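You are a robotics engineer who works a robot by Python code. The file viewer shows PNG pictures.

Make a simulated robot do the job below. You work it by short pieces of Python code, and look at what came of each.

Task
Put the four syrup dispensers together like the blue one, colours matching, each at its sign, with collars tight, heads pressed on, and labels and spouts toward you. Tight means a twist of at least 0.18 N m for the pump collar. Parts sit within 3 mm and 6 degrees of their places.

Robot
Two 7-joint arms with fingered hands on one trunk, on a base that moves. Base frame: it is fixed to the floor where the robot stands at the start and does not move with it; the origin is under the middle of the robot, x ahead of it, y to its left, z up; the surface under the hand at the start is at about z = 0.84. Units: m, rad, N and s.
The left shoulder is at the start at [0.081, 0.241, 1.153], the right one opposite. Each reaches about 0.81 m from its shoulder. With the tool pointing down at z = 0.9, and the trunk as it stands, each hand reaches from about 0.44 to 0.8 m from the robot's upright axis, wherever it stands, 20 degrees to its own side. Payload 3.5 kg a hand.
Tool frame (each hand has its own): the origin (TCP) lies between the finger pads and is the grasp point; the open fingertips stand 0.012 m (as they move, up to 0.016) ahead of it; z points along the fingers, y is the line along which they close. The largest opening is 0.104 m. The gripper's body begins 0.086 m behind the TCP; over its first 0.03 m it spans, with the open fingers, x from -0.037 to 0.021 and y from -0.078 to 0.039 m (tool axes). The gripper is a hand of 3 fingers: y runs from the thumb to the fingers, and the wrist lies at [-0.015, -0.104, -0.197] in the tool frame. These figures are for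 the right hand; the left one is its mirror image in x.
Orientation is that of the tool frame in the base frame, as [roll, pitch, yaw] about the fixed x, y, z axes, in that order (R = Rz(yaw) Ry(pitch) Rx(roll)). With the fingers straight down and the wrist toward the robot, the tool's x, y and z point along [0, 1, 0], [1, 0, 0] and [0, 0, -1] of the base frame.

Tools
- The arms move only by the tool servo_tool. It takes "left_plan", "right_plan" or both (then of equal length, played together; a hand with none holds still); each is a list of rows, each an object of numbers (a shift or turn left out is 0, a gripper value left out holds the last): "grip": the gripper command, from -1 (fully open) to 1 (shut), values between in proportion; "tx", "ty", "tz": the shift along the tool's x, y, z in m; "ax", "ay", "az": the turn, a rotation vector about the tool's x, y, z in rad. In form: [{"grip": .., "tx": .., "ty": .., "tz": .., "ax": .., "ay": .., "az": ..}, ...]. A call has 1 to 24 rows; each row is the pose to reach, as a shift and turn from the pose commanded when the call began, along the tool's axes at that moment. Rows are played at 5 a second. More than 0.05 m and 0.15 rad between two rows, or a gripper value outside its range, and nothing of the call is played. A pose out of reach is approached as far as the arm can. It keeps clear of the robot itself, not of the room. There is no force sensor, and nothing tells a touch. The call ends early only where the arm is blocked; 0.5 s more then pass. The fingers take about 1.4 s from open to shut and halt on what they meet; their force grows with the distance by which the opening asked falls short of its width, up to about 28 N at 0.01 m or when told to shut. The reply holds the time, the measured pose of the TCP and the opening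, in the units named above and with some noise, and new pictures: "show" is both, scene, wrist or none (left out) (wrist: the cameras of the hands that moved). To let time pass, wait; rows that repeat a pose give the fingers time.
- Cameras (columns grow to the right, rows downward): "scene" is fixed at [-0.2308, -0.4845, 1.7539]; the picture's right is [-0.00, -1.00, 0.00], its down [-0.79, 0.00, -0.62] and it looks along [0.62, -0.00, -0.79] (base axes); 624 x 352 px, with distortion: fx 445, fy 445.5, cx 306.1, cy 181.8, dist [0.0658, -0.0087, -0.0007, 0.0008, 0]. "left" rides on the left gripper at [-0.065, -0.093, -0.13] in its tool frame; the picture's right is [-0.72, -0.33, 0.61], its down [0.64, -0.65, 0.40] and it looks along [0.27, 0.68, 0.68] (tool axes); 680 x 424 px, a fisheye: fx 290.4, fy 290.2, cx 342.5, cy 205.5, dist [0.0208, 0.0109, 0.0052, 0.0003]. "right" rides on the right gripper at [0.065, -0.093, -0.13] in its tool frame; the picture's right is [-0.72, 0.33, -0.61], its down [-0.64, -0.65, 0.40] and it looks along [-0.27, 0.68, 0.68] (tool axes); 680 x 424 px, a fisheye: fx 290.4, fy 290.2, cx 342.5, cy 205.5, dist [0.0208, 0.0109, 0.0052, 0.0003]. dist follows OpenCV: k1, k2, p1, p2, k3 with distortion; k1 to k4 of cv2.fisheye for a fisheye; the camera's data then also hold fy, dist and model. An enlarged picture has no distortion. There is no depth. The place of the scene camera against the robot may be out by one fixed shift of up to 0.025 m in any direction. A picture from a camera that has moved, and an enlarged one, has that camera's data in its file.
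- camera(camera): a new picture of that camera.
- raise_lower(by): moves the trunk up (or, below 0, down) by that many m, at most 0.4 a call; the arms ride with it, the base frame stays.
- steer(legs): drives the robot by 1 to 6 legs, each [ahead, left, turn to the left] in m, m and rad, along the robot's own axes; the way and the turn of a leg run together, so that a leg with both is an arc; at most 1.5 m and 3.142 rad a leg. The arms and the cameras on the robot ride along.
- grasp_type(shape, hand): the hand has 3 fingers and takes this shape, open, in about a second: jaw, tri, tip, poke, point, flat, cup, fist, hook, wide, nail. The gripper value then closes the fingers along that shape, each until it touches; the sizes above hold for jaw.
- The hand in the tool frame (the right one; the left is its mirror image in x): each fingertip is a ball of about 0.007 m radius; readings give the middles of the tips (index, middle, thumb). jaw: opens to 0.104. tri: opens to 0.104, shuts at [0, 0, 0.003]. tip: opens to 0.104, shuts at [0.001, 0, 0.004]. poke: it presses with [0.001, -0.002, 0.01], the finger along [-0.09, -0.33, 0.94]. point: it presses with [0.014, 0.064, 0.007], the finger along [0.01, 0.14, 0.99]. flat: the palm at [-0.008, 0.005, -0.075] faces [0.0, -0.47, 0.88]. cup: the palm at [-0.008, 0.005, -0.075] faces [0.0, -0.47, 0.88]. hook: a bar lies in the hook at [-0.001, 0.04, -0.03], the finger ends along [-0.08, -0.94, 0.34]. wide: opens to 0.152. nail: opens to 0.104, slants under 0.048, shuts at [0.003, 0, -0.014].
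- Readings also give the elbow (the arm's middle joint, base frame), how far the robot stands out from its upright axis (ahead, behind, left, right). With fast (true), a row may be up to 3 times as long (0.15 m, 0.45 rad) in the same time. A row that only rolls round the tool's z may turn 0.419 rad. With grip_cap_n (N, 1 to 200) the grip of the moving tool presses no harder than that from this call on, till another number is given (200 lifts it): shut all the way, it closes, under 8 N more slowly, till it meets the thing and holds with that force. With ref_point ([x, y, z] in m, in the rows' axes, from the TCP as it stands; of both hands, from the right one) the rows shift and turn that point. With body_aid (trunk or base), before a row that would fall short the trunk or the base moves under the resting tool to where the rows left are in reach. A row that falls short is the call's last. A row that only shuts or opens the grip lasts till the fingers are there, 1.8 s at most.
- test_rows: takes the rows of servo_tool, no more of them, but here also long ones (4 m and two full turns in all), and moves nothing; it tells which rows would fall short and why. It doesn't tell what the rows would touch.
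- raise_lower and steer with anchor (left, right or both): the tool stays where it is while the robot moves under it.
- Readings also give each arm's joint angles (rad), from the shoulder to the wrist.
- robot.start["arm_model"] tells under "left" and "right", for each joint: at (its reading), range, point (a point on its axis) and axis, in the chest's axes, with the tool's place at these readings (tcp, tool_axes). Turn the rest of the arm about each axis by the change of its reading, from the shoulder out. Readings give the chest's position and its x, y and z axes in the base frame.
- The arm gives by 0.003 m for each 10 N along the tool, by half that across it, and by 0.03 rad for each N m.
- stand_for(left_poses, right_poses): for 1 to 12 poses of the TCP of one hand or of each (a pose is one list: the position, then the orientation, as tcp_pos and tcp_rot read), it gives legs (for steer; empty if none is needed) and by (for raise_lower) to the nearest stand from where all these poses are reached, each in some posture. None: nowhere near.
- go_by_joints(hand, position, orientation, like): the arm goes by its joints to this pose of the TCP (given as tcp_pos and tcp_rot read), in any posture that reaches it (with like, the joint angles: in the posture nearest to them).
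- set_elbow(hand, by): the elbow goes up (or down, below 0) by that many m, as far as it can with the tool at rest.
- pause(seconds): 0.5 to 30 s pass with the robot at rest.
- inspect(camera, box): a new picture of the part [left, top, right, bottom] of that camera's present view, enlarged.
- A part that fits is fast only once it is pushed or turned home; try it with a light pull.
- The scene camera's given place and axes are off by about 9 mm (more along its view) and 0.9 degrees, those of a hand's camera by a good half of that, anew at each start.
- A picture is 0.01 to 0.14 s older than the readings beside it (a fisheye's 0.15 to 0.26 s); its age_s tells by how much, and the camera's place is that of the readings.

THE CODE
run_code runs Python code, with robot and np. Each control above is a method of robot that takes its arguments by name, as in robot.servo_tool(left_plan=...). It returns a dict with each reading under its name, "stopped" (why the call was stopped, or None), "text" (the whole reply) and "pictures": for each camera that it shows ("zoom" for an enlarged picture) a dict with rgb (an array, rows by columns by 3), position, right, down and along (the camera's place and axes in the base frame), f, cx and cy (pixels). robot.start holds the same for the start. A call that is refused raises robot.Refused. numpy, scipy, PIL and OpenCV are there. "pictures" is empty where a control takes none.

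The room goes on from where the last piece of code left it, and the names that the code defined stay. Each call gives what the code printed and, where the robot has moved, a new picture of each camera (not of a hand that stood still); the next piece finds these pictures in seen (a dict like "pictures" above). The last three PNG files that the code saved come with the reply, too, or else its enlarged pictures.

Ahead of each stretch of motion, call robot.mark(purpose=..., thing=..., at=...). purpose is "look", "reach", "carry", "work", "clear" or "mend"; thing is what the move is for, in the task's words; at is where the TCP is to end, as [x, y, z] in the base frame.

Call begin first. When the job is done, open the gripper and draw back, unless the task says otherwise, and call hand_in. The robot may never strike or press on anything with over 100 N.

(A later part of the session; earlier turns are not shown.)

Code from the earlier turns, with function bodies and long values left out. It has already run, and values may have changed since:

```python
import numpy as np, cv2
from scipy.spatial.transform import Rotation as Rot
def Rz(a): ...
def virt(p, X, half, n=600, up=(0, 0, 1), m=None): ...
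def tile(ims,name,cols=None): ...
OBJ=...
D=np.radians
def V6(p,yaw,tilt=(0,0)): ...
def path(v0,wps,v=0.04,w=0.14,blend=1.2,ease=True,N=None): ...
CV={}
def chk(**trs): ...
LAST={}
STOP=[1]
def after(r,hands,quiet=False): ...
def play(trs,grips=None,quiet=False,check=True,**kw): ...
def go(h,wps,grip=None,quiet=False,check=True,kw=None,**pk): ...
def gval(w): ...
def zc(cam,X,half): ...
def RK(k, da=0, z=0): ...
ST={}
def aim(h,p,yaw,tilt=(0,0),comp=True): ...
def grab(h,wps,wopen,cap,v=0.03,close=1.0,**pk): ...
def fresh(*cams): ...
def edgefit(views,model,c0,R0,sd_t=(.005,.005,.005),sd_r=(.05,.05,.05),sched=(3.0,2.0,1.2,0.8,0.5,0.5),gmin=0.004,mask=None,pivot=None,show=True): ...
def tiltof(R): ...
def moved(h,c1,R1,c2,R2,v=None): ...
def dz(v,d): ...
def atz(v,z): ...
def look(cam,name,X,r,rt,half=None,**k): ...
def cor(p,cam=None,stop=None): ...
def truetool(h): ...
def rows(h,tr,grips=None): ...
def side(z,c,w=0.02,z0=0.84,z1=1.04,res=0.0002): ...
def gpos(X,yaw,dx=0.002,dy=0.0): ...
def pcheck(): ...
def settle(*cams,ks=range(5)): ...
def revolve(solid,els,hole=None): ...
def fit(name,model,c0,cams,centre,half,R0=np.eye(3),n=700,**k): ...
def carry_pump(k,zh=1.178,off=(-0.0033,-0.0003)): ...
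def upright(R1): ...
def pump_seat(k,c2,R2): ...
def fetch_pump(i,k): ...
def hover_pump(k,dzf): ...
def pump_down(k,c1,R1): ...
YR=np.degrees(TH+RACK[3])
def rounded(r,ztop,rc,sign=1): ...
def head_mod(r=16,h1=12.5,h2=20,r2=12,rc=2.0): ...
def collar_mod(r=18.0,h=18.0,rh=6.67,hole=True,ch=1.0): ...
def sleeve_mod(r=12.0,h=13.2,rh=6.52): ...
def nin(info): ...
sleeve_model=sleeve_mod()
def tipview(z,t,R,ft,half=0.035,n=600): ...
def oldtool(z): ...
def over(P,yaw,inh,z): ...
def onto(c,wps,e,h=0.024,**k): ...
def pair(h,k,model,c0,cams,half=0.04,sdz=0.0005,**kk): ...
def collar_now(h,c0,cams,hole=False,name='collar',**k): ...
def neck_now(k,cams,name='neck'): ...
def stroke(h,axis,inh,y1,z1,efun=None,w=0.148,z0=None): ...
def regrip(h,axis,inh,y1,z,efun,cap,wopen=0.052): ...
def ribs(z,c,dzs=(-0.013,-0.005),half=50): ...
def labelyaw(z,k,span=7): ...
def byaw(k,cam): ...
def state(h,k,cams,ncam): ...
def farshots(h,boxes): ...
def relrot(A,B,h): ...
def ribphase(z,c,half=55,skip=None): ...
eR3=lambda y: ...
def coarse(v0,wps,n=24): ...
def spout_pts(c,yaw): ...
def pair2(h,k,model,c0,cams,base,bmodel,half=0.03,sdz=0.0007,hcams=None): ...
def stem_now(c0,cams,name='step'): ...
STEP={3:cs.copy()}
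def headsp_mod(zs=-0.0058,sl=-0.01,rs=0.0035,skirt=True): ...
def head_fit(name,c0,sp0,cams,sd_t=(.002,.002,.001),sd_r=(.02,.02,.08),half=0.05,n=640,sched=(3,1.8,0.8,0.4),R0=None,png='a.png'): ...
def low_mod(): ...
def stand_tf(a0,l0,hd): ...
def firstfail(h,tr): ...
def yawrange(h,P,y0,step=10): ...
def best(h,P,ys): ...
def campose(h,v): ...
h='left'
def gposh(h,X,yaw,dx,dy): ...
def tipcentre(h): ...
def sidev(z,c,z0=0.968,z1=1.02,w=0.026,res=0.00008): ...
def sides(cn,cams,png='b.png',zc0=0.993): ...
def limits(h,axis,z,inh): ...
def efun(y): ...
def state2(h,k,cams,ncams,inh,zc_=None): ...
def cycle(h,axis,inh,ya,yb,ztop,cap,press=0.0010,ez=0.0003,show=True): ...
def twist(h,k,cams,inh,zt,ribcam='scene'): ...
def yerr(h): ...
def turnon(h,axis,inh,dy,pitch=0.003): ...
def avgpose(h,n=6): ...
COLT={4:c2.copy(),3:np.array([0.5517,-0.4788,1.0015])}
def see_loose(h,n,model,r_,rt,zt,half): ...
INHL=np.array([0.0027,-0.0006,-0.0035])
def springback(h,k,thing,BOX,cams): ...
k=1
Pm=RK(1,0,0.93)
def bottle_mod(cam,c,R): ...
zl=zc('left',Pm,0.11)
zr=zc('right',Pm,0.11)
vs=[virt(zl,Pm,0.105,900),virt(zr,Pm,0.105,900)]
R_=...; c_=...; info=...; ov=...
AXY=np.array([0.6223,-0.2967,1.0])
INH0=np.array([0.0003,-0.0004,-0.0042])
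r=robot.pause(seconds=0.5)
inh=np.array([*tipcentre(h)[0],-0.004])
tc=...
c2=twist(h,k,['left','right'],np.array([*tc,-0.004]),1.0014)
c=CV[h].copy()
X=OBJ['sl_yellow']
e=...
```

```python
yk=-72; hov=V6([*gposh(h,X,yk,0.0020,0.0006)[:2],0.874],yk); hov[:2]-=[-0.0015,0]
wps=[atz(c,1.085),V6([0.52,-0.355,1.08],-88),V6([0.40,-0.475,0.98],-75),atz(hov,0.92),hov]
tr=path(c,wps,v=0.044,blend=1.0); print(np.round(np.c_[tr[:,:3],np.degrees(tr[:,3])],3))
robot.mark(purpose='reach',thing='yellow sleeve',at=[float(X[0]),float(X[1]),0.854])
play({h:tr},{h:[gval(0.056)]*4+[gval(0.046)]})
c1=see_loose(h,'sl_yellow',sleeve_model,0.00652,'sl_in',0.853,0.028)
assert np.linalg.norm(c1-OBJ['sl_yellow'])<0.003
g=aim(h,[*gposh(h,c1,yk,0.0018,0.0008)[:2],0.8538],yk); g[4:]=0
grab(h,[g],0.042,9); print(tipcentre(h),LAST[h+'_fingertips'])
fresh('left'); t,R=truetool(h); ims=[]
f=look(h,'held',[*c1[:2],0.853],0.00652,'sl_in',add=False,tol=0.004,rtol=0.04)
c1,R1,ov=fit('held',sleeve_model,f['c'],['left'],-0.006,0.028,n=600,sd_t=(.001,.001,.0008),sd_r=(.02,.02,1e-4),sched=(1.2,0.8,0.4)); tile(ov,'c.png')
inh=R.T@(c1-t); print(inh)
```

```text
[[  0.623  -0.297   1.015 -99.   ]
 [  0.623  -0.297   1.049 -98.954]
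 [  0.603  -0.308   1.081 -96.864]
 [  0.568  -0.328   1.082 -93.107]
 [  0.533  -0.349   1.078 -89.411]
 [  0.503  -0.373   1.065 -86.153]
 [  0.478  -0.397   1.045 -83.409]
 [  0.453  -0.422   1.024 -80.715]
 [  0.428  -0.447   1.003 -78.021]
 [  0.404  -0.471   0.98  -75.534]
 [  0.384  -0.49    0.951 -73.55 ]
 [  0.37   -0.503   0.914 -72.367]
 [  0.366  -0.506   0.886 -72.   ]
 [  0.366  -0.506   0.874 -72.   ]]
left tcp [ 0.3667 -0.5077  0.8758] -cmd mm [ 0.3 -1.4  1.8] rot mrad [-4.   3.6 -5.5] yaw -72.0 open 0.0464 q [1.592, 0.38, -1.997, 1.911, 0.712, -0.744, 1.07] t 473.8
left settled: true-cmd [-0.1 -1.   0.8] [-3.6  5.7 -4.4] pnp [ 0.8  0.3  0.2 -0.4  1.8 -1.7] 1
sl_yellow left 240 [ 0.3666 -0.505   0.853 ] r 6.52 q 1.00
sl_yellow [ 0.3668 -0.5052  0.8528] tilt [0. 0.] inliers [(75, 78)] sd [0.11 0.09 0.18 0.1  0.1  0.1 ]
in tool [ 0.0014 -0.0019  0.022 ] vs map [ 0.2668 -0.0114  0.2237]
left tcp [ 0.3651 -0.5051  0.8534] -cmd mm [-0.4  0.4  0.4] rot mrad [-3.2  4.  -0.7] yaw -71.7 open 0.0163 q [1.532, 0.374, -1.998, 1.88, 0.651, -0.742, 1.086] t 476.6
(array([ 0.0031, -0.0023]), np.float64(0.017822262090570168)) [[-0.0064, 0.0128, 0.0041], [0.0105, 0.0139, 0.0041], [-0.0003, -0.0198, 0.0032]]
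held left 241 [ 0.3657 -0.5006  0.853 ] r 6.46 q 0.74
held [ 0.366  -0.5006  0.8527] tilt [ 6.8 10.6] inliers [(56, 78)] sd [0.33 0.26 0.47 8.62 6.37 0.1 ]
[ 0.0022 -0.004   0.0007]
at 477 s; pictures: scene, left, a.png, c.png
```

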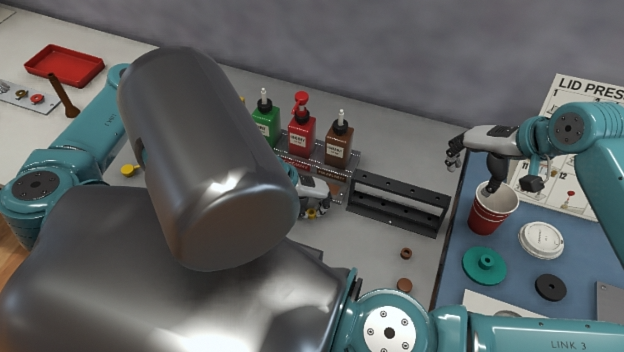

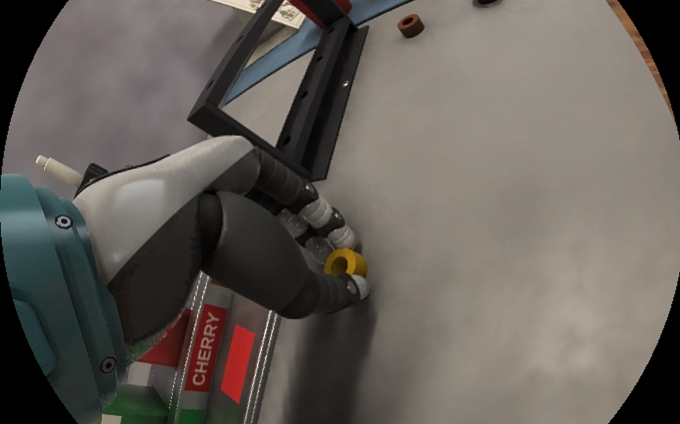

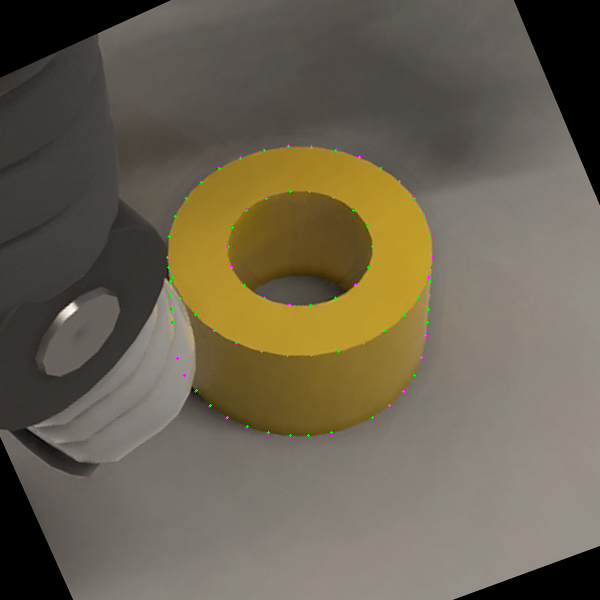

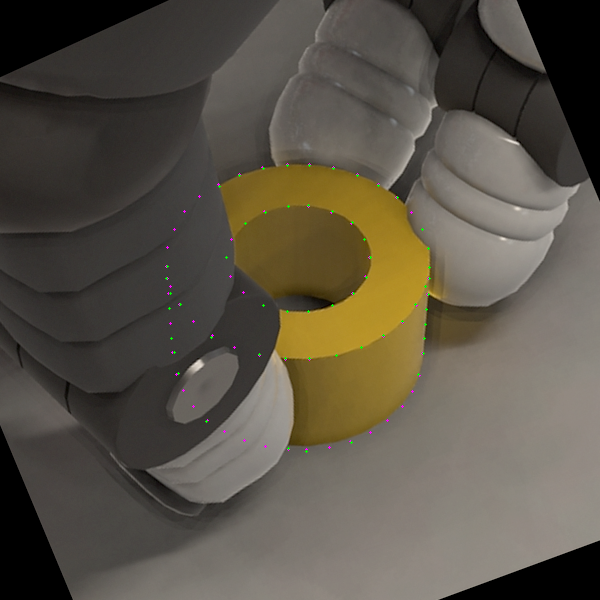

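```python
inh=np.array([0.0026,-0.0028,0.0007]); yp=-70; c=CV[h].copy(); e=over(COLT[1],yp,inh,1.0630); e[:2]-=[-0.002,-0.0005]
wps=[dz(c,0.04),V6([0.455,-0.42,1.035],-71),V6([0.54,-0.34,1.088],-70)]
tr=onto(c,wps,e,h=0.022,v=0.044); print(np.round(np.c_[tr[:,:3],np.degrees(tr[:,3])],3))
robot.mark(purpose='carry',thing='yellow sleeve onto the yellow pump stem',at=[float(e[0]),float(e[1]),1.016])
play({h:tr})
def hover_meas(h,model,inh,step0,cams,half=0.028):
    settle(*cams); t,R=truetool(h); tc,_=tipcentre(h); i0=np.array([(inh[0]+tc[0])/2,(inh[1]+tc[1])/2,inh[2]])
    c1,R1,o1=fit('held',model,t+R@i0,cams,-0.007,half,n=560,sd_t=(.002,.002,.001),sd_r=(.03,.03,1e-4),sched=(2.5,1.5,0.8,0.4))
    cs,Rs,o2=stem_now(step0,cams); tile(o1+o2,'a.png',len(o2))
    print('in tool',R.T@(c1-t),tc,'bottom - step',(c1+R1@[0,0,-0.0132]-cs)*1e3); return c1,R1,cs
c1,R1,cs=hover_meas(h,sleeve_model,inh,[*COLT[1][:2],1.036],['left','right'])
```

```text
[[  0.367  -0.504   0.872 -71.734]
 [  0.377  -0.494   0.906 -71.65 ]
 [  0.395  -0.477   0.94  -71.498]
 [  0.416  -0.458   0.972 -71.329]
 [  0.436  -0.438   1.004 -71.156]
 [  0.46   -0.416   1.032 -70.928]
 [  0.486  -0.391   1.054 -70.633]
 [  0.515  -0.364   1.072 -70.306]
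 [  0.548  -0.339   1.083 -70.082]
 [  0.585  -0.318   1.086 -70.   ]
 [  0.612  -0.305   1.085 -70.   ]
 [  0.623  -0.3     1.085 -70.   ]
 [  0.623  -0.3     1.077 -70.   ]
 [  0.623  -0.3     1.068 -70.   ]
 [  0.623  -0.3     1.063 -70.   ]]
left tcp [ 0.6242 -0.2997  1.0638] -cmd mm [ 0.8 -0.2  0.8] rot mrad [ 3.  -2.9 -4.8] yaw -70.0 open 0.0152 q [1.925, 0.876, -1.838, 1.365, 2.028, -0.941, -0.499] t 479.9
left settled: true-cmd [-0.1 -0.5  0.6] [ 2.5 -0.7 -3.9] pnp [ 0.4 -0.6 -0.2  0.2  1.4 -2. ] 5
right settled: true-cmd [-1.4  0.1  0.6] [-2.6 -2.2 -0.5] pnp [0.6 0.3 0.  1.7 3.2 0.4] 4
held [ 0.6262 -0.2974  1.062 ] tilt [-11.   11.5] inliers [(59, 78), (54, 78)] sd [0.05 0.05 0.04 4.84 4.78 0.1 ]
step [ 0.6226 -0.2964  1.0359] tilt [ 1.  -0.6] inliers [(48, 58), (33, 58)] sd [0.05 0.04 0.06 2.52 2.97 0.1 ]
in tool [ 0.0037 -0.0015  0.0016] [ 0.004 -0.001] bottom - step [ 3.505  -1.1738 12.9872]
at 480 s; pictures: scene, left, a.png
```

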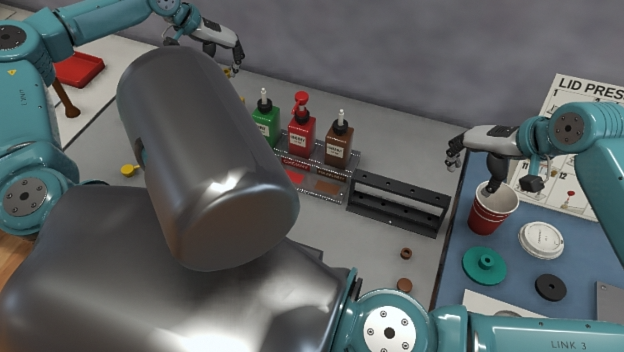

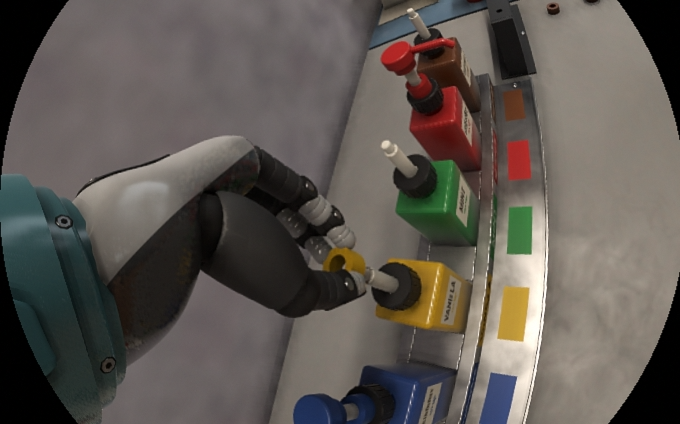

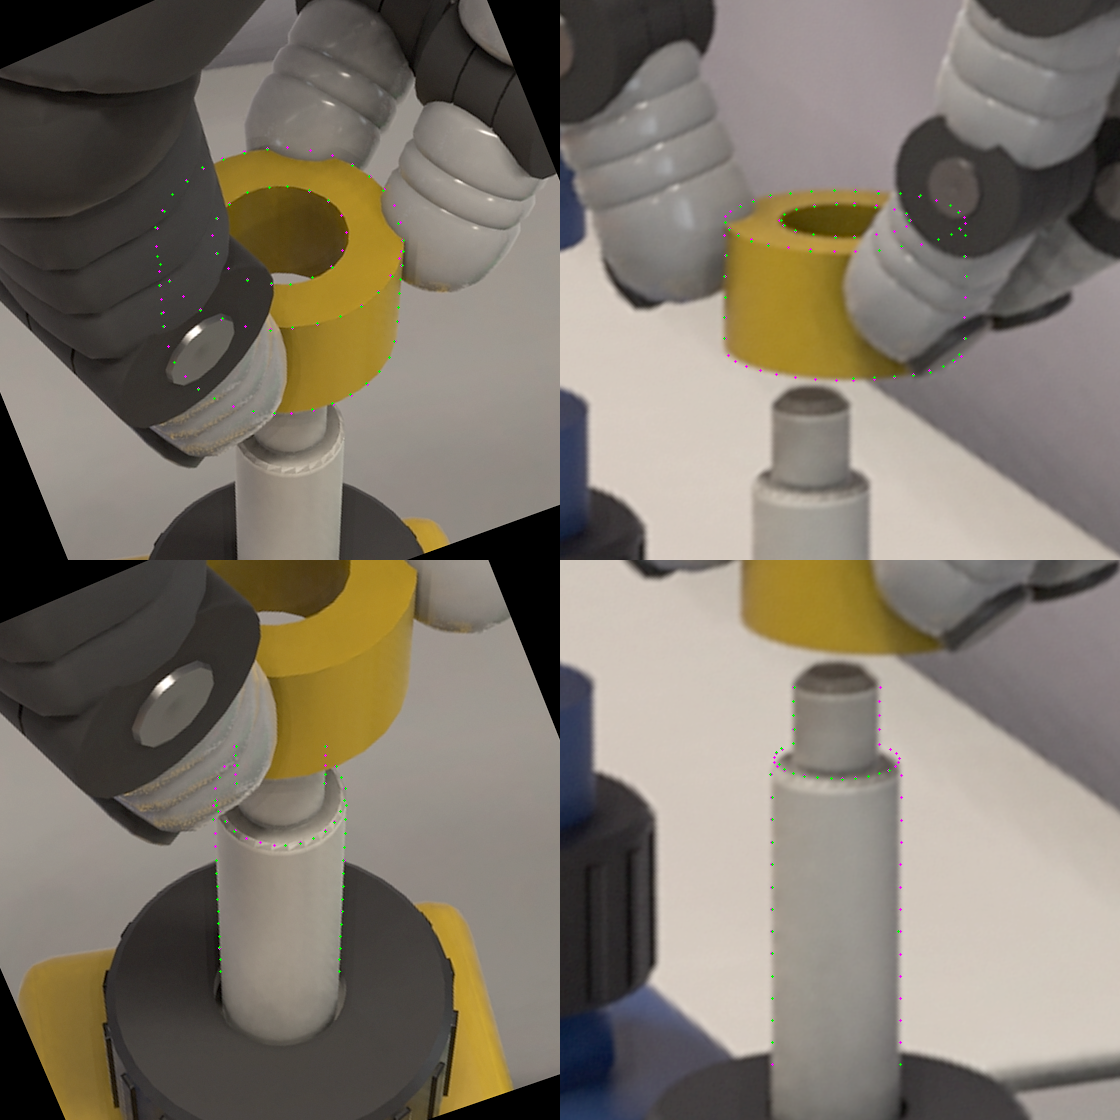

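```python
STEP[1]=cs.copy(); t,R=truetool(h); inh=R.T@(c1-t)
a=moved(h,c1,R1,np.array([cs[0],cs[1],1.0605]),upright(R1)); print(a-CV[h])
play({h:np.array([a,a,dz(a,-0.004),dz(a,-0.0082)])})
c1,R1,cs=hover_meas(h,sleeve_model,inh,STEP[1],['left','right'])
```

```text
[-0.0037  0.001  -0.0016  0.      0.011  -0.0115]
left tcp [ 0.6205 -0.2985  1.0543] -cmd mm [0.8 0.  1.1] rot mrad [ 1.5  1.8 -2.5] yaw -70.0 open 0.0152 q [1.916, 0.894, -1.848, 1.405, 1.997, -0.916, -0.478] t 481.5
left settled: true-cmd [-0.2 -0.1  0.8] [ 1.1  4.3 -3.7] pnp [ 0.5  0.1 -0.4  1.3  2.7 -0.5] 5
right settled: true-cmd [-1.4  0.1  0.6] [-2.6 -2.1 -0.5] pnp [0.6 0.2 0.  1.8 3.1 0.3] 4
held [ 0.6223 -0.296   1.0527] tilt [3.7 0.4] inliers [(56, 78), (53, 78)] sd [0.05 0.05 0.04 5.06 5.69 0.1 ]
step [ 0.6227 -0.2963  1.0359] tilt [1.2 1. ] inliers [(41, 58), (29, 58)] sd [0.07 0.06 0.11 3.13 3.53 0.1 ]
in tool [ 0.0035 -0.0016  0.0014] [ 0.004 -0.001] bottom - step [-0.3398  0.4336  3.5532]
at 482 s; pictures: scene, left, a.png
```

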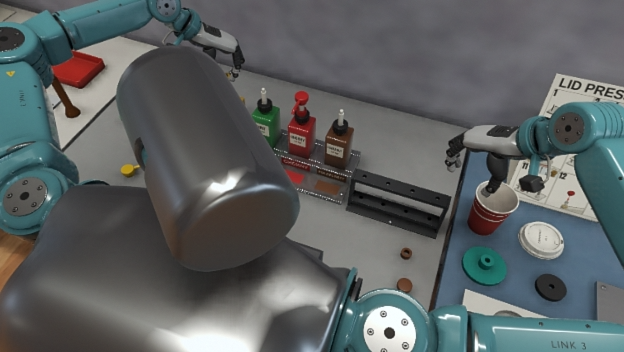

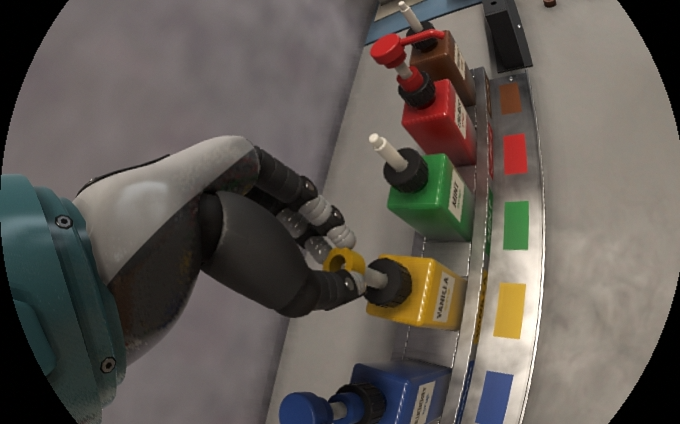

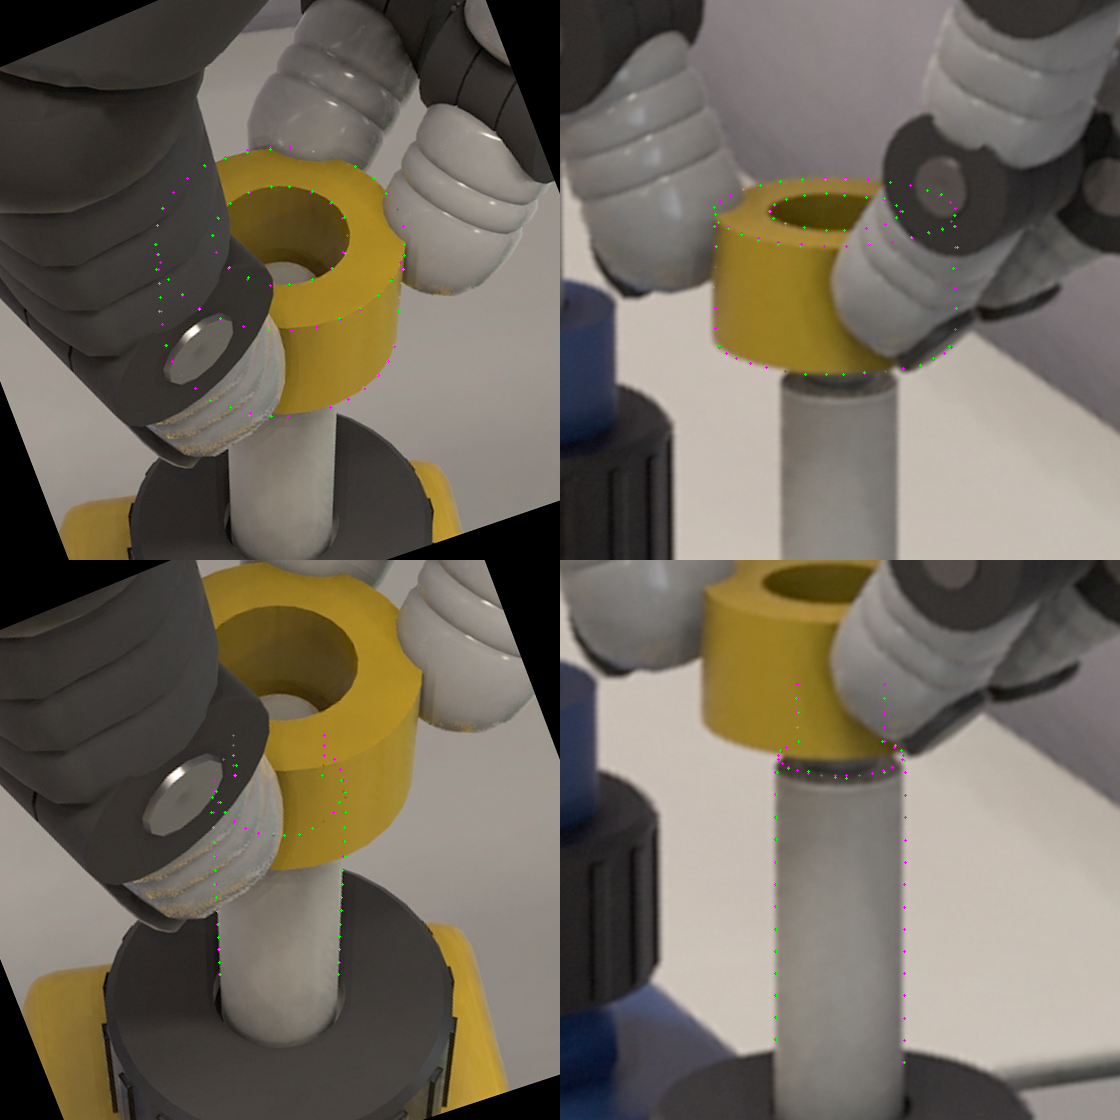

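```python
def slide_sleeve(h,c1,cs,ztop=1.0147):
    a=CV[h].copy(); a[:2]+=(cs-c1)[:2]*0.8; z0=LAST[h+'_tcp_pos'][2]-CV[h][2]; drop=c1[2]-ztop
    play({h:np.array([dz(a,-0.002),dz(a,-0.005),dz(a,-0.008)])})
    ez=LAST[h+'_tcp_pos'][2]-CV[h][2]-z0; print('z err change',ez)
    if ez>0.0022: raise Exception('caught on the step')
    go(h,[dz(a,-drop-0.0002)],v=0.012)
slide_sleeve(h,c1,cs)
settle('left','right'); t,R=truetool(h)
c1,R1,o1=fit('held',sleeve_model,t+R@inh,['left','right'],-0.007,0.03,n=560,sd_t=(.002,.002,.002),sd_r=(.025,.025,1e-4),sched=(2.5,1.5,0.8,0.4)); tile(o1,'a.png')
c=CV[h].copy(); X=OBJ['sl_green']
for yk,yp in ((-30,-65),(-15,-60),(0,-50)):
    hov=V6([*gposh(h,X,yk,0.0022,0.0006)[:2],0.874],yk)
    wps=[atz(c,1.085),V6([0.60,-0.2,1.10],-55),V6([0.64,-0.06,1.06],yk-10),atz(hov,0.95),atz(hov,0.851)]
    e=over(COLT[2],yp,INHL,1.064)
    w2=[atz(hov,0.95),V6([0.62,-0.08,1.09],yk-10),V6([0.58,-0.28,1.10],yp),atz(e,1.09),atz(e,1.013)]
    print(yk,yp,chk(left=coarse(c,wps+w2)))
```

```text
left tcp [ 0.6189 -0.2983  1.0478] -cmd mm [-1.1  0.6  2.7] rot mrad [ 0.9  1.8 -3.3] yaw -70.0 open 0.0148 q [1.918, 0.887, -1.883, 1.403, 2.012, -0.883, -0.489] t 483.1
z err change 0.0020000000000000018
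left tcp [ 0.6208 -0.2969  1.017 ] -cmd mm [0.9 1.9 1.9] rot mrad [ 0.4  0.9 -3.9] yaw -70.0 open 0.0146 q [1.854, 0.888, -1.881, 1.403, 1.991, -0.829, -0.506] t 484.3
left settled: true-cmd [-0.3 -0.   1.1] [-0.6  2.5 -3.7] pnp [ 1.1 -1.5  1.1  0.9  0.9 -1.3] 5
right settled: true-cmd [-1.4  0.1  0.6] [-2.6 -2.1 -0.5] pnp [0.6 0.3 0.  1.7 3.2 0.4] 4
held [ 0.6222 -0.2961  1.0146] tilt [  0.9 -18.8] inliers [(51, 78), (61, 78)] sd [0.05 0.04 0.05 5.21 4.76 0.1 ]
-30 -65 (True, 'every row is in reach')
-15 -60 (True, 'every row is in reach')
0 -50 (True, 'every row is in reach')
at 485 s; pictures: scene, left, a.png
```

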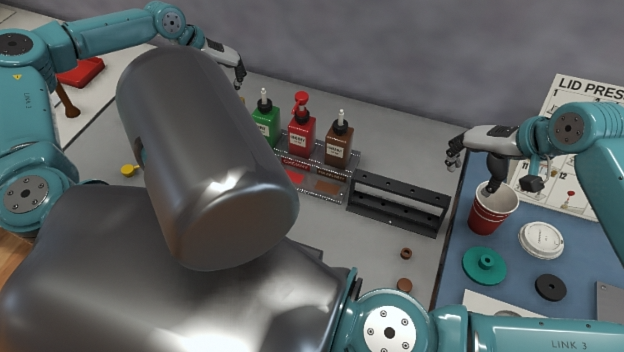

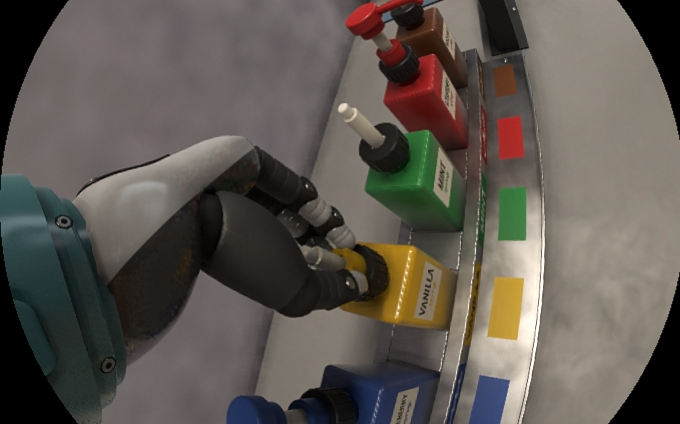

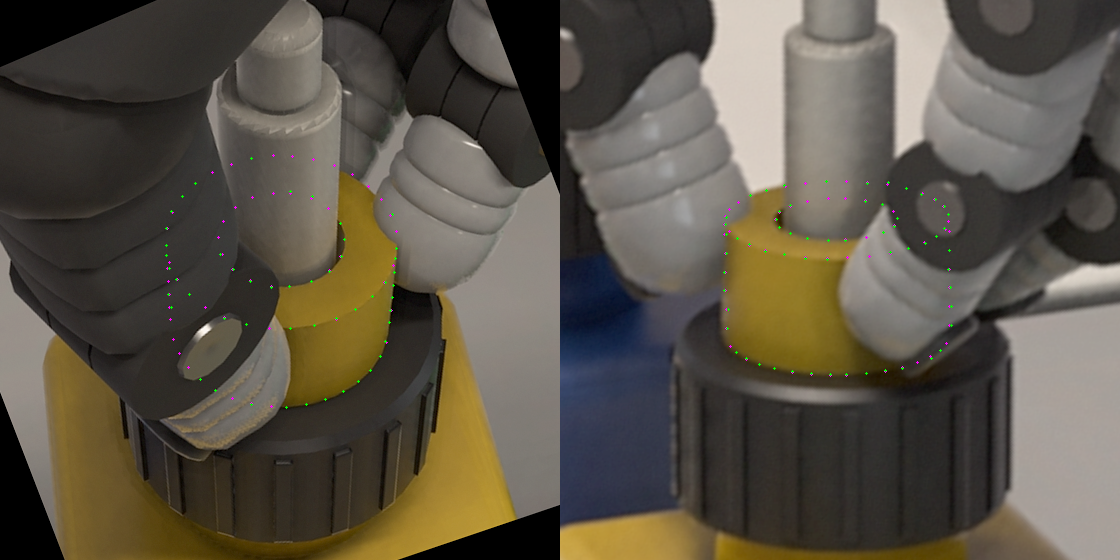

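```python
yk=-25; hov=V6([*gposh(h,X,yk,0.0020,0.0006)[:2],0.874],yk); hov[:2]-=[-0.0015,0.001]
up=atz(c,1.095); up[4:]=0
wps=[up,V6([0.62,-0.19,1.105],-55),V6([0.66,-0.05,1.06],-35),atz(hov,0.94),hov]
tr=path(c,wps,v=0.044,blend=0.9); print(np.round(np.c_[tr[:,:3],np.degrees(tr[:,3])],3))
robot.mark(purpose='clear',thing='yellow sleeve',at=[float(x) for x in up[:3]])
play({h:np.array([c])},{h:gval(0.044)})
robot.mark(purpose='reach',thing='green sleeve',at=[float(X[0]),float(X[1]),0.854])
play({h:tr},{h:gval(0.044)})
def pick_sleeve(h,n,yk):
    c1=see_loose(h,n,sleeve_model,0.00652,'sl_in',0.853,0.028)
    assert np.linalg.norm(c1-OBJ[n])<0.003
    g=aim(h,[*gposh(h,c1,yk,0.0018,0.0008)[:2],0.8536],yk); g[4:]=0
    grab(h,[g],0.040,9); print(tipcentre(h),LAST[h+'_fingertips'])
    fresh(h); t,R=truetool(h); ims.clear()
    f=look(h,'held',[*(t+R@[*tipcentre(h)[0],0])[:2],0.853],0.00652,'sl_in',add=False,tol=0.004,rtol=0.04)
    c1,R1,ov=fit('held',sleeve_model,f['c'],[h],-0.006,0.028,n=600,sd_t=(.001,.001,.0008),sd_r=(.02,.02,1e-4),sched=(1.2,0.8,0.4)); tile(ov,'c.png')
    inh=R.T@(c1-t); print(inh); return inh
inh=pick_sleeve(h,'sl_green',yk)
```

```text
[[  0.62   -0.299   1.034 -70.   ]
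 [  0.62   -0.297   1.071 -69.726]
 [  0.62   -0.266   1.098 -65.489]
 [  0.62   -0.223   1.102 -59.57 ]
 [  0.624  -0.18    1.1   -53.601]
 [  0.634  -0.14    1.089 -47.846]
 [  0.646  -0.1     1.076 -42.183]
 [  0.657  -0.062   1.06  -36.726]
 [  0.668  -0.033   1.031 -32.593]
 [  0.677  -0.011   0.995 -29.574]
 [  0.686   0.01    0.958 -26.688]
 [  0.691   0.021   0.917 -25.134]
 [  0.692   0.022   0.887 -25.   ]
 [  0.692   0.022   0.874 -25.   ]]
left tcp [ 0.6207 -0.2969  1.0169] -cmd mm [0.8 1.9 1.9] rot mrad [ 0.5  1.2 -3.7] yaw -70.0 open 0.0402 q [1.854, 0.888, -1.881, 1.405, 1.991, -0.829, -0.504] t 486.4
left tcp [0.6896 0.022  0.8747] -cmd mm [-2.2 -0.2  0.7] rot mrad [-2.3  0.3  0.9] yaw -25.0 open 0.0414 q [1.491, 1.162, -1.916, 0.887, 2.313, -0.56, -0.714] t 489.6
left settled: true-cmd [-1.8 -0.2  0.1] [0.5 0.1 1.1] pnp [ 0.2  0.   0.8 -1.6 -1.7  0.6] 1
sl_green left 251 [0.6904 0.0253 0.853 ] r 6.53 q 1.00
sl_green [0.6906 0.0253 0.8529] tilt [0. 0.] inliers [(67, 78)] sd [0.14 0.05 0.18 0.1  0.1  0.1 ]
in tool [ 0.0033 -0.0009  0.0213] vs map [-0.0089  0.0452 -0.0565]
left tcp [0.6912 0.0243 0.8544] -cmd mm [-1.1  0.8  1. ] rot mrad [1.  1.5 1.5] yaw -25.1 open 0.0154 q [1.398, 1.119, -1.859, 0.81, 2.377, -0.555, -0.794] t 492.2
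(array([ 0.0026, -0.0002]), np.float64(0.016499962329944412)) [[-0.0061, 0.0138, 0.0043], [0.0107, 0.0141, 0.0035], [-0.0003, -0.0165, 0.003]]
held left 252 [0.6922 0.0274 0.853 ] r 6.59 q 0.71
held [0.6924 0.0273 0.8529] tilt [10.9  1. ] inliers [(65, 78)] sd [0.33 0.07 0.38 6.48 7.21 0.1 ]
[ 0.0032 -0.0002  0.0016]
at 492 s; pictures: scene, left, a.png, c.png
```

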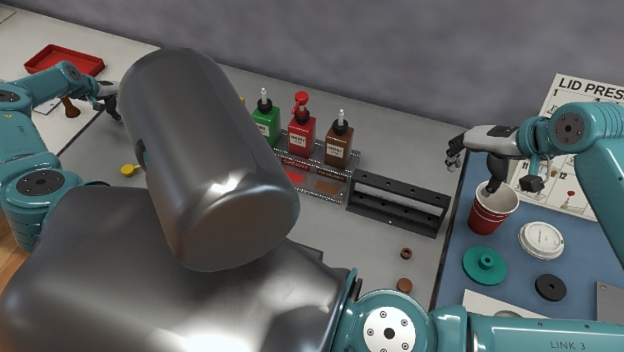

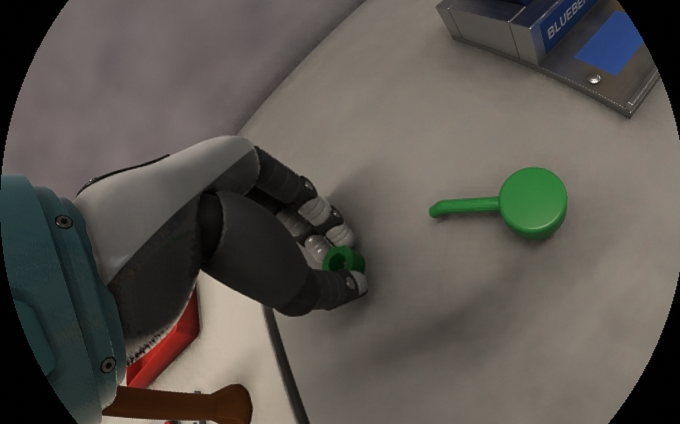

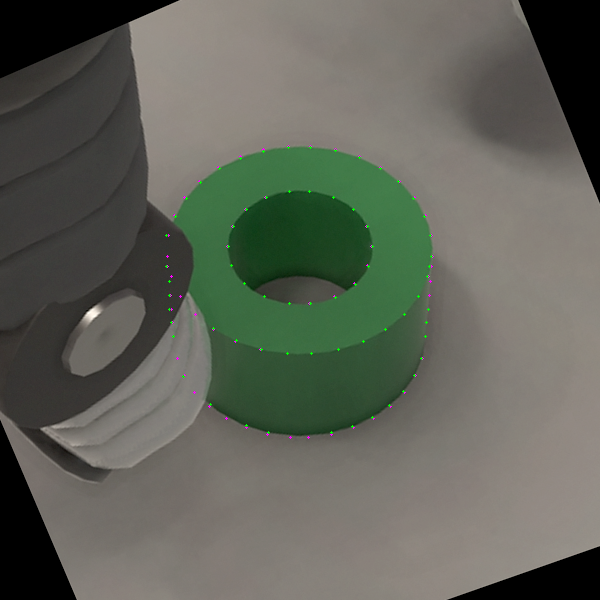

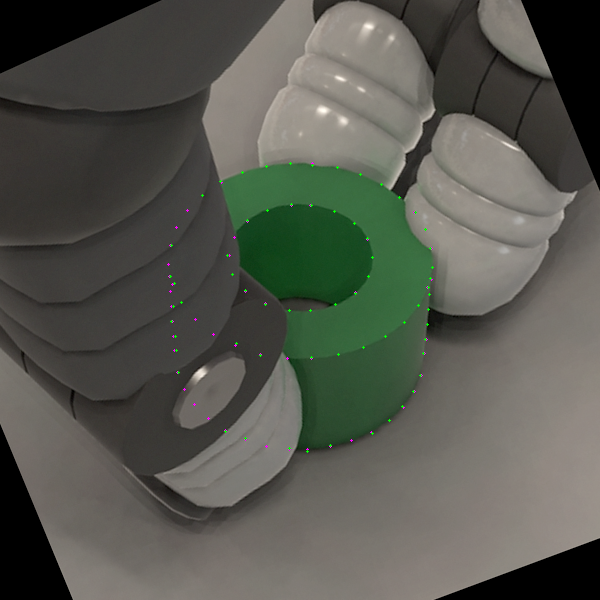

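```python
yp=-65; c=CV[h].copy(); e=over(COLT[2],yp,inh,1.0635); e[:2]-=[-0.001,-0.0003]
wps=[dz(c,0.08),V6([0.64,-0.07,1.09],-38),V6([0.595,-0.25,1.105],-55)]
tr=onto(c,wps,e,h=0.024,v=0.045); print(np.round(np.c_[tr[:,:3],np.degrees(tr[:,3])],3))
robot.mark(purpose='carry',thing='green sleeve onto the green pump stem',at=[float(e[0]),float(e[1]),1.016])
play({h:tr})
c1,R1,cs=hover_meas(h,sleeve_model,inh,[*COLT[2][:2],1.036],['left','right','scene'])
```

```text
[[  0.692   0.024   0.873 -25.064]
 [  0.691   0.021   0.91  -25.393]
 [  0.685   0.01    0.952 -26.982]
 [  0.673  -0.01    0.99  -29.728]
 [  0.661  -0.032   1.026 -32.728]
 [  0.649  -0.055   1.061 -35.83 ]
 [  0.636  -0.089   1.086 -39.614]
 [  0.625  -0.13    1.095 -43.666]
 [  0.614  -0.173   1.099 -47.684]
 [  0.604  -0.215   1.102 -51.674]
 [  0.596  -0.258   1.102 -55.392]
 [  0.592  -0.302   1.098 -58.738]
 [  0.589  -0.346   1.093 -61.869]
 [  0.587  -0.376   1.089 -64.061]
 [  0.586  -0.389   1.088 -65.   ]
 [  0.586  -0.389   1.078 -65.   ]
 [  0.586  -0.389   1.07  -65.   ]
 [  0.586  -0.389   1.064 -65.   ]]
left tcp [ 0.5845 -0.3878  1.0644] -cmd mm [-1.4  1.3  0.9] rot mrad [2.7 3.5 1.2] yaw -65.0 open 0.0155 q [1.983, 0.724, -1.901, 1.518, 1.824, -0.819, -0.033] t 496.3
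left settled: true-cmd [-1.9 -0.3  0.7] [0.9 3.9 0.1] pnp [ 0.6 -1.1  0.8  1.7  0.3 -0.6] 4
right settled: true-cmd [-1.4  0.1  0.6] [-2.5 -2.1 -0.6] pnp [0.6 0.2 0.  1.7 3.1 0.4] 4
held [ 0.5871 -0.3879  1.064 ] tilt [28.5  3.7] inliers [(54, 78), (41, 78), (61, 78)] sd [0.05 0.04 0.04 4.27 3.66 0.1 ]
step [ 0.588  -0.388   1.0358] tilt [-1.8 -0.9] inliers [(51, 58), (33, 58), (32, 58)] sd [0.06 0.04 0.07 2.22 3.47 0.1 ]
in tool [ 0.0035 -0.      0.0002] [0.0044 0.0001] bottom - step [-0.9469  0.4641 15.0382]
at 497 s; pictures: scene, left, a.png
```

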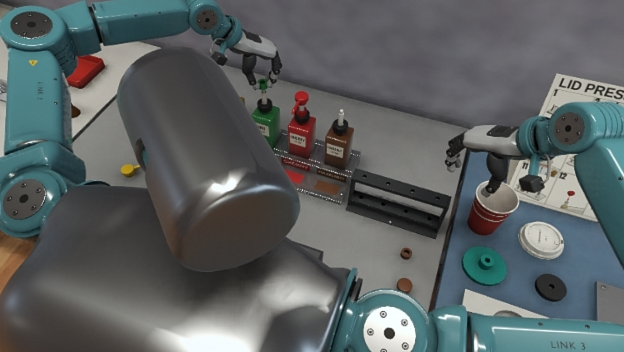

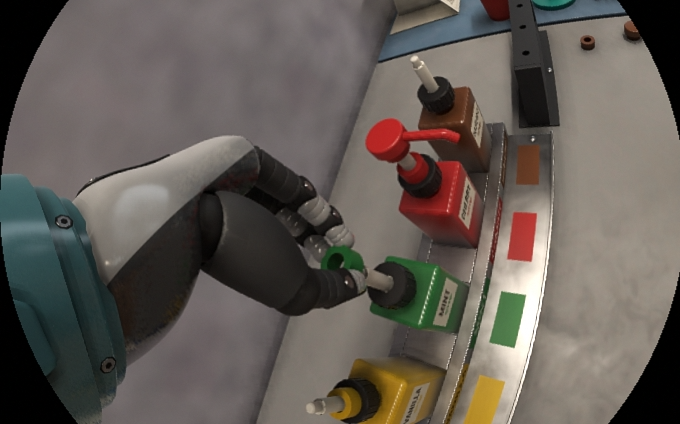

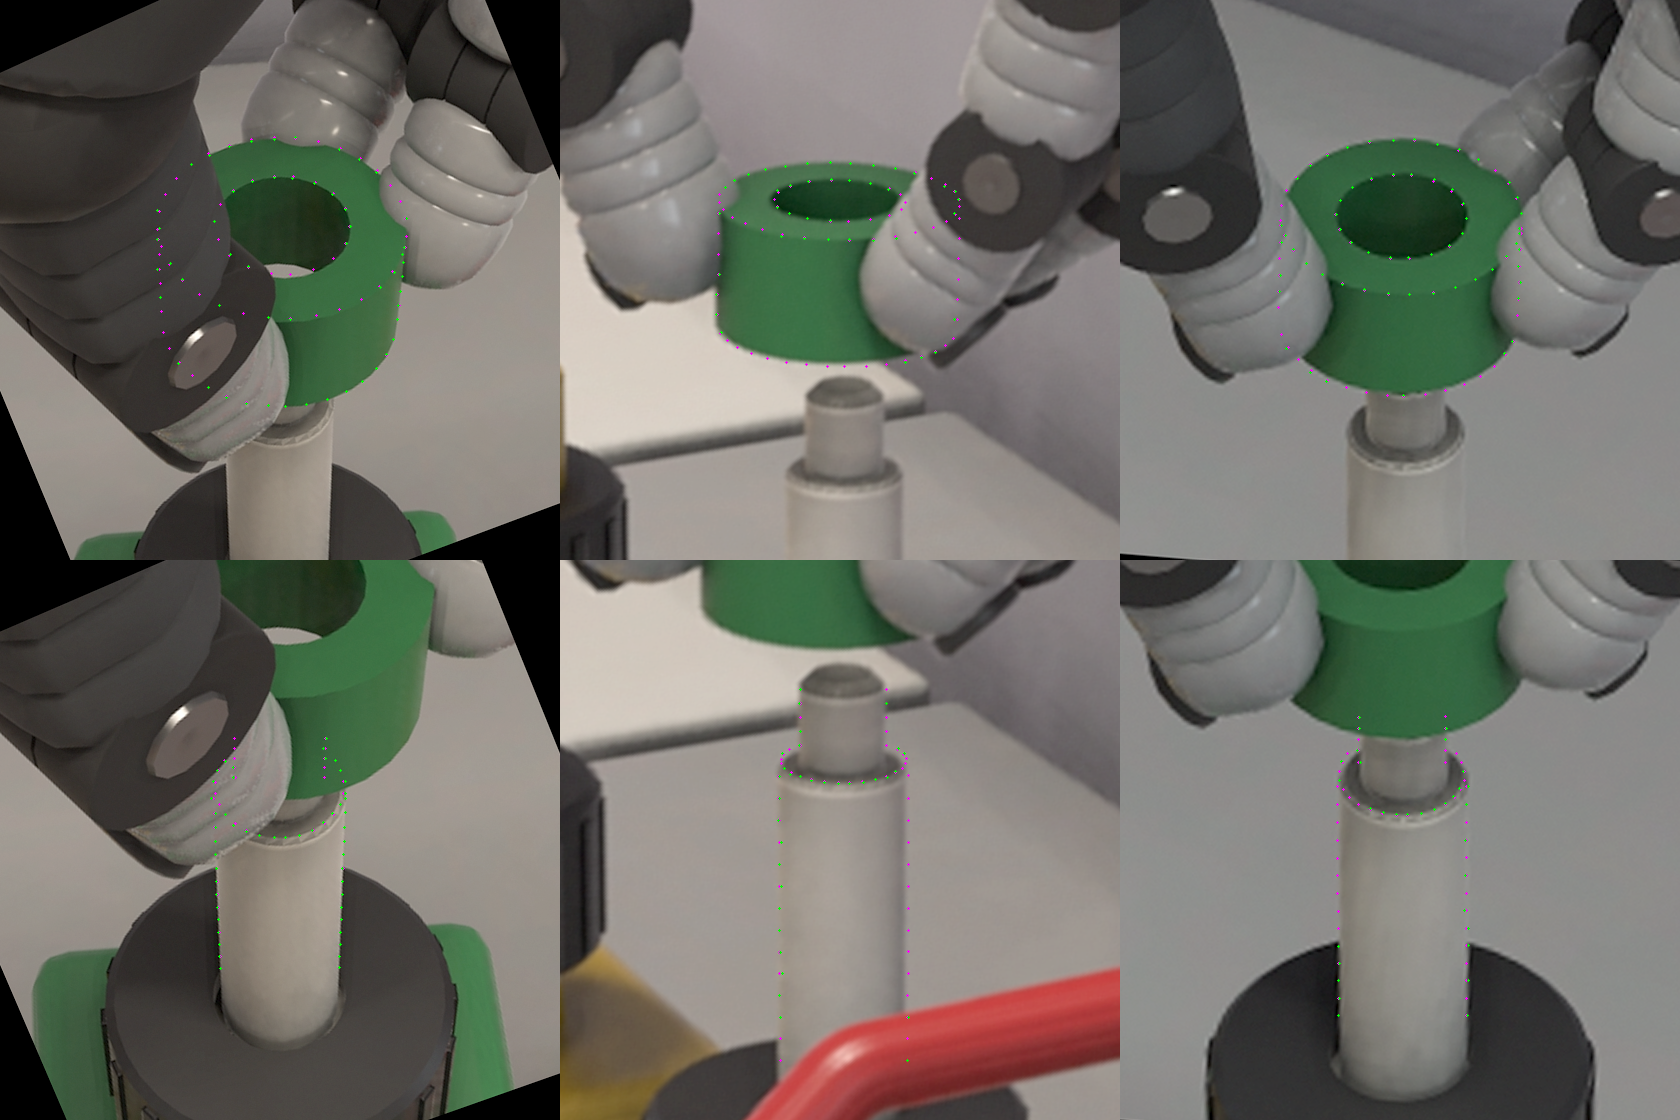

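```python
def finish_sleeve(h,k,c1,R1,cs,cams,gain=0.8):
    STEP[k]=cs.copy(); t,R=truetool(h); inh=R.T@(c1-t); tl=tiltof(R1)*gain
    a=moved(h,c1,R1,np.array([cs[0],cs[1],1.0605]),Rot.from_rotvec([-tl[0],-tl[1],0]).as_matrix()@R1); print(a-CV[h])
    play({h:np.array([a,dz(a,-0.004),dz(a,-0.0082)])})
    c1,R1,cs=hover_meas(h,sleeve_model,inh,STEP[k],cams)
    d=(c1+R1@[0,0,-0.0132]-cs)[:2]
    if np.linalg.norm(d)>0.0012: print('not lined up'); return inh
    slide_sleeve(h,c1+np.r_[(R1@[0,0,-0.0132])[:2],0],cs)
    settle(*cams); t,R=truetool(h)
    c1,R1,o1=fit('held',sleeve_model,t+R@inh,cams,-0.007,0.03,n=560,sd_t=(.002,.002,.002),sd_r=(.025,.025,1e-4),sched=(2.5,1.5,0.8,0.4)); tile(o1,'b.png'); return inh
inh=finish_sleeve(h,2,c1,R1,cs,['left','right','scene'])
```

```text
[ 0.0009 -0.0001 -0.0035 -0.     -0.0228 -0.0029]
left tcp [ 0.5864 -0.3883  1.0544] -cmd mm [-0.3  0.9  2.6] rot mrad [ 0.8 -3.3  1.3] yaw -65.0 open 0.0155 q [1.95, 0.737, -1.915, 1.529, 1.808, -0.754, -0.04] t 497.8
left settled: true-cmd [-1.2 -0.5  0.7] [-1.4 -1.4  0.6] pnp [ 1.5 -0.1  1.6  2.   1.2 -1.9] 4
right settled: true-cmd [-1.4  0.1  0.6] [-2.7 -2.2 -0.5] pnp [0.6 0.2 0.1 1.7 3.1 0.3] 4
held [ 0.5885 -0.388   1.0523] tilt [ -5.3 -12.4] inliers [(61, 78), (51, 78), (62, 78)] sd [0.05 0.03 0.04 4.2  3.49 0.1 ]
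step [ 0.5876 -0.3879  1.0358] tilt [-3.8  0.2] inliers [(39, 58), (36, 58), (30, 58)] sd [0.07 0.05 0.07 2.73 3.64 0.1 ]
in tool [ 0.0034 -0.0003  0.0002] [0.0044 0.0001] bottom - step [ 1.0712 -0.1445  3.3132]
left tcp [ 0.5839 -0.3891  1.0448] -cmd mm [-2. -0.  1.] rot mrad [ 0.3 -2.1  1.8] yaw -65.0 open 0.0155 q [1.936, 0.738, -1.918, 1.534, 1.794, -0.74, -0.033] t 499.1
z err change -0.00029999999999996696
left tcp [ 0.5859 -0.389   1.0146] -cmd mm [0.1 0.1 0.6] rot mrad [-1.1 -1.6  1.7] yaw -65.0 open 0.0155 q [1.874, 0.735, -1.927, 1.529, 1.752, -0.686, -0.03] t 500.4
left settled: true-cmd [-0.4 -0.8  0.4] [-1.2 -1.7  0.6] pnp [ 0.5 -0.6  0.5  1.1  0.4  0.1] 3
right settled: true-cmd [-1.5  0.1  0.6] [-2.6 -2.2 -0.5] pnp [0.6 0.2 0.  1.7 3.2 0.3] 4
held [ 0.5885 -0.3882  1.0143] tilt [-4.5 -6.5] inliers [(56, 78), (40, 78), (56, 78)] sd [0.06 0.04 0.06 4.87 4.78 0.1 ]
at 501 s; pictures: scene, left, a.png, b.png
```

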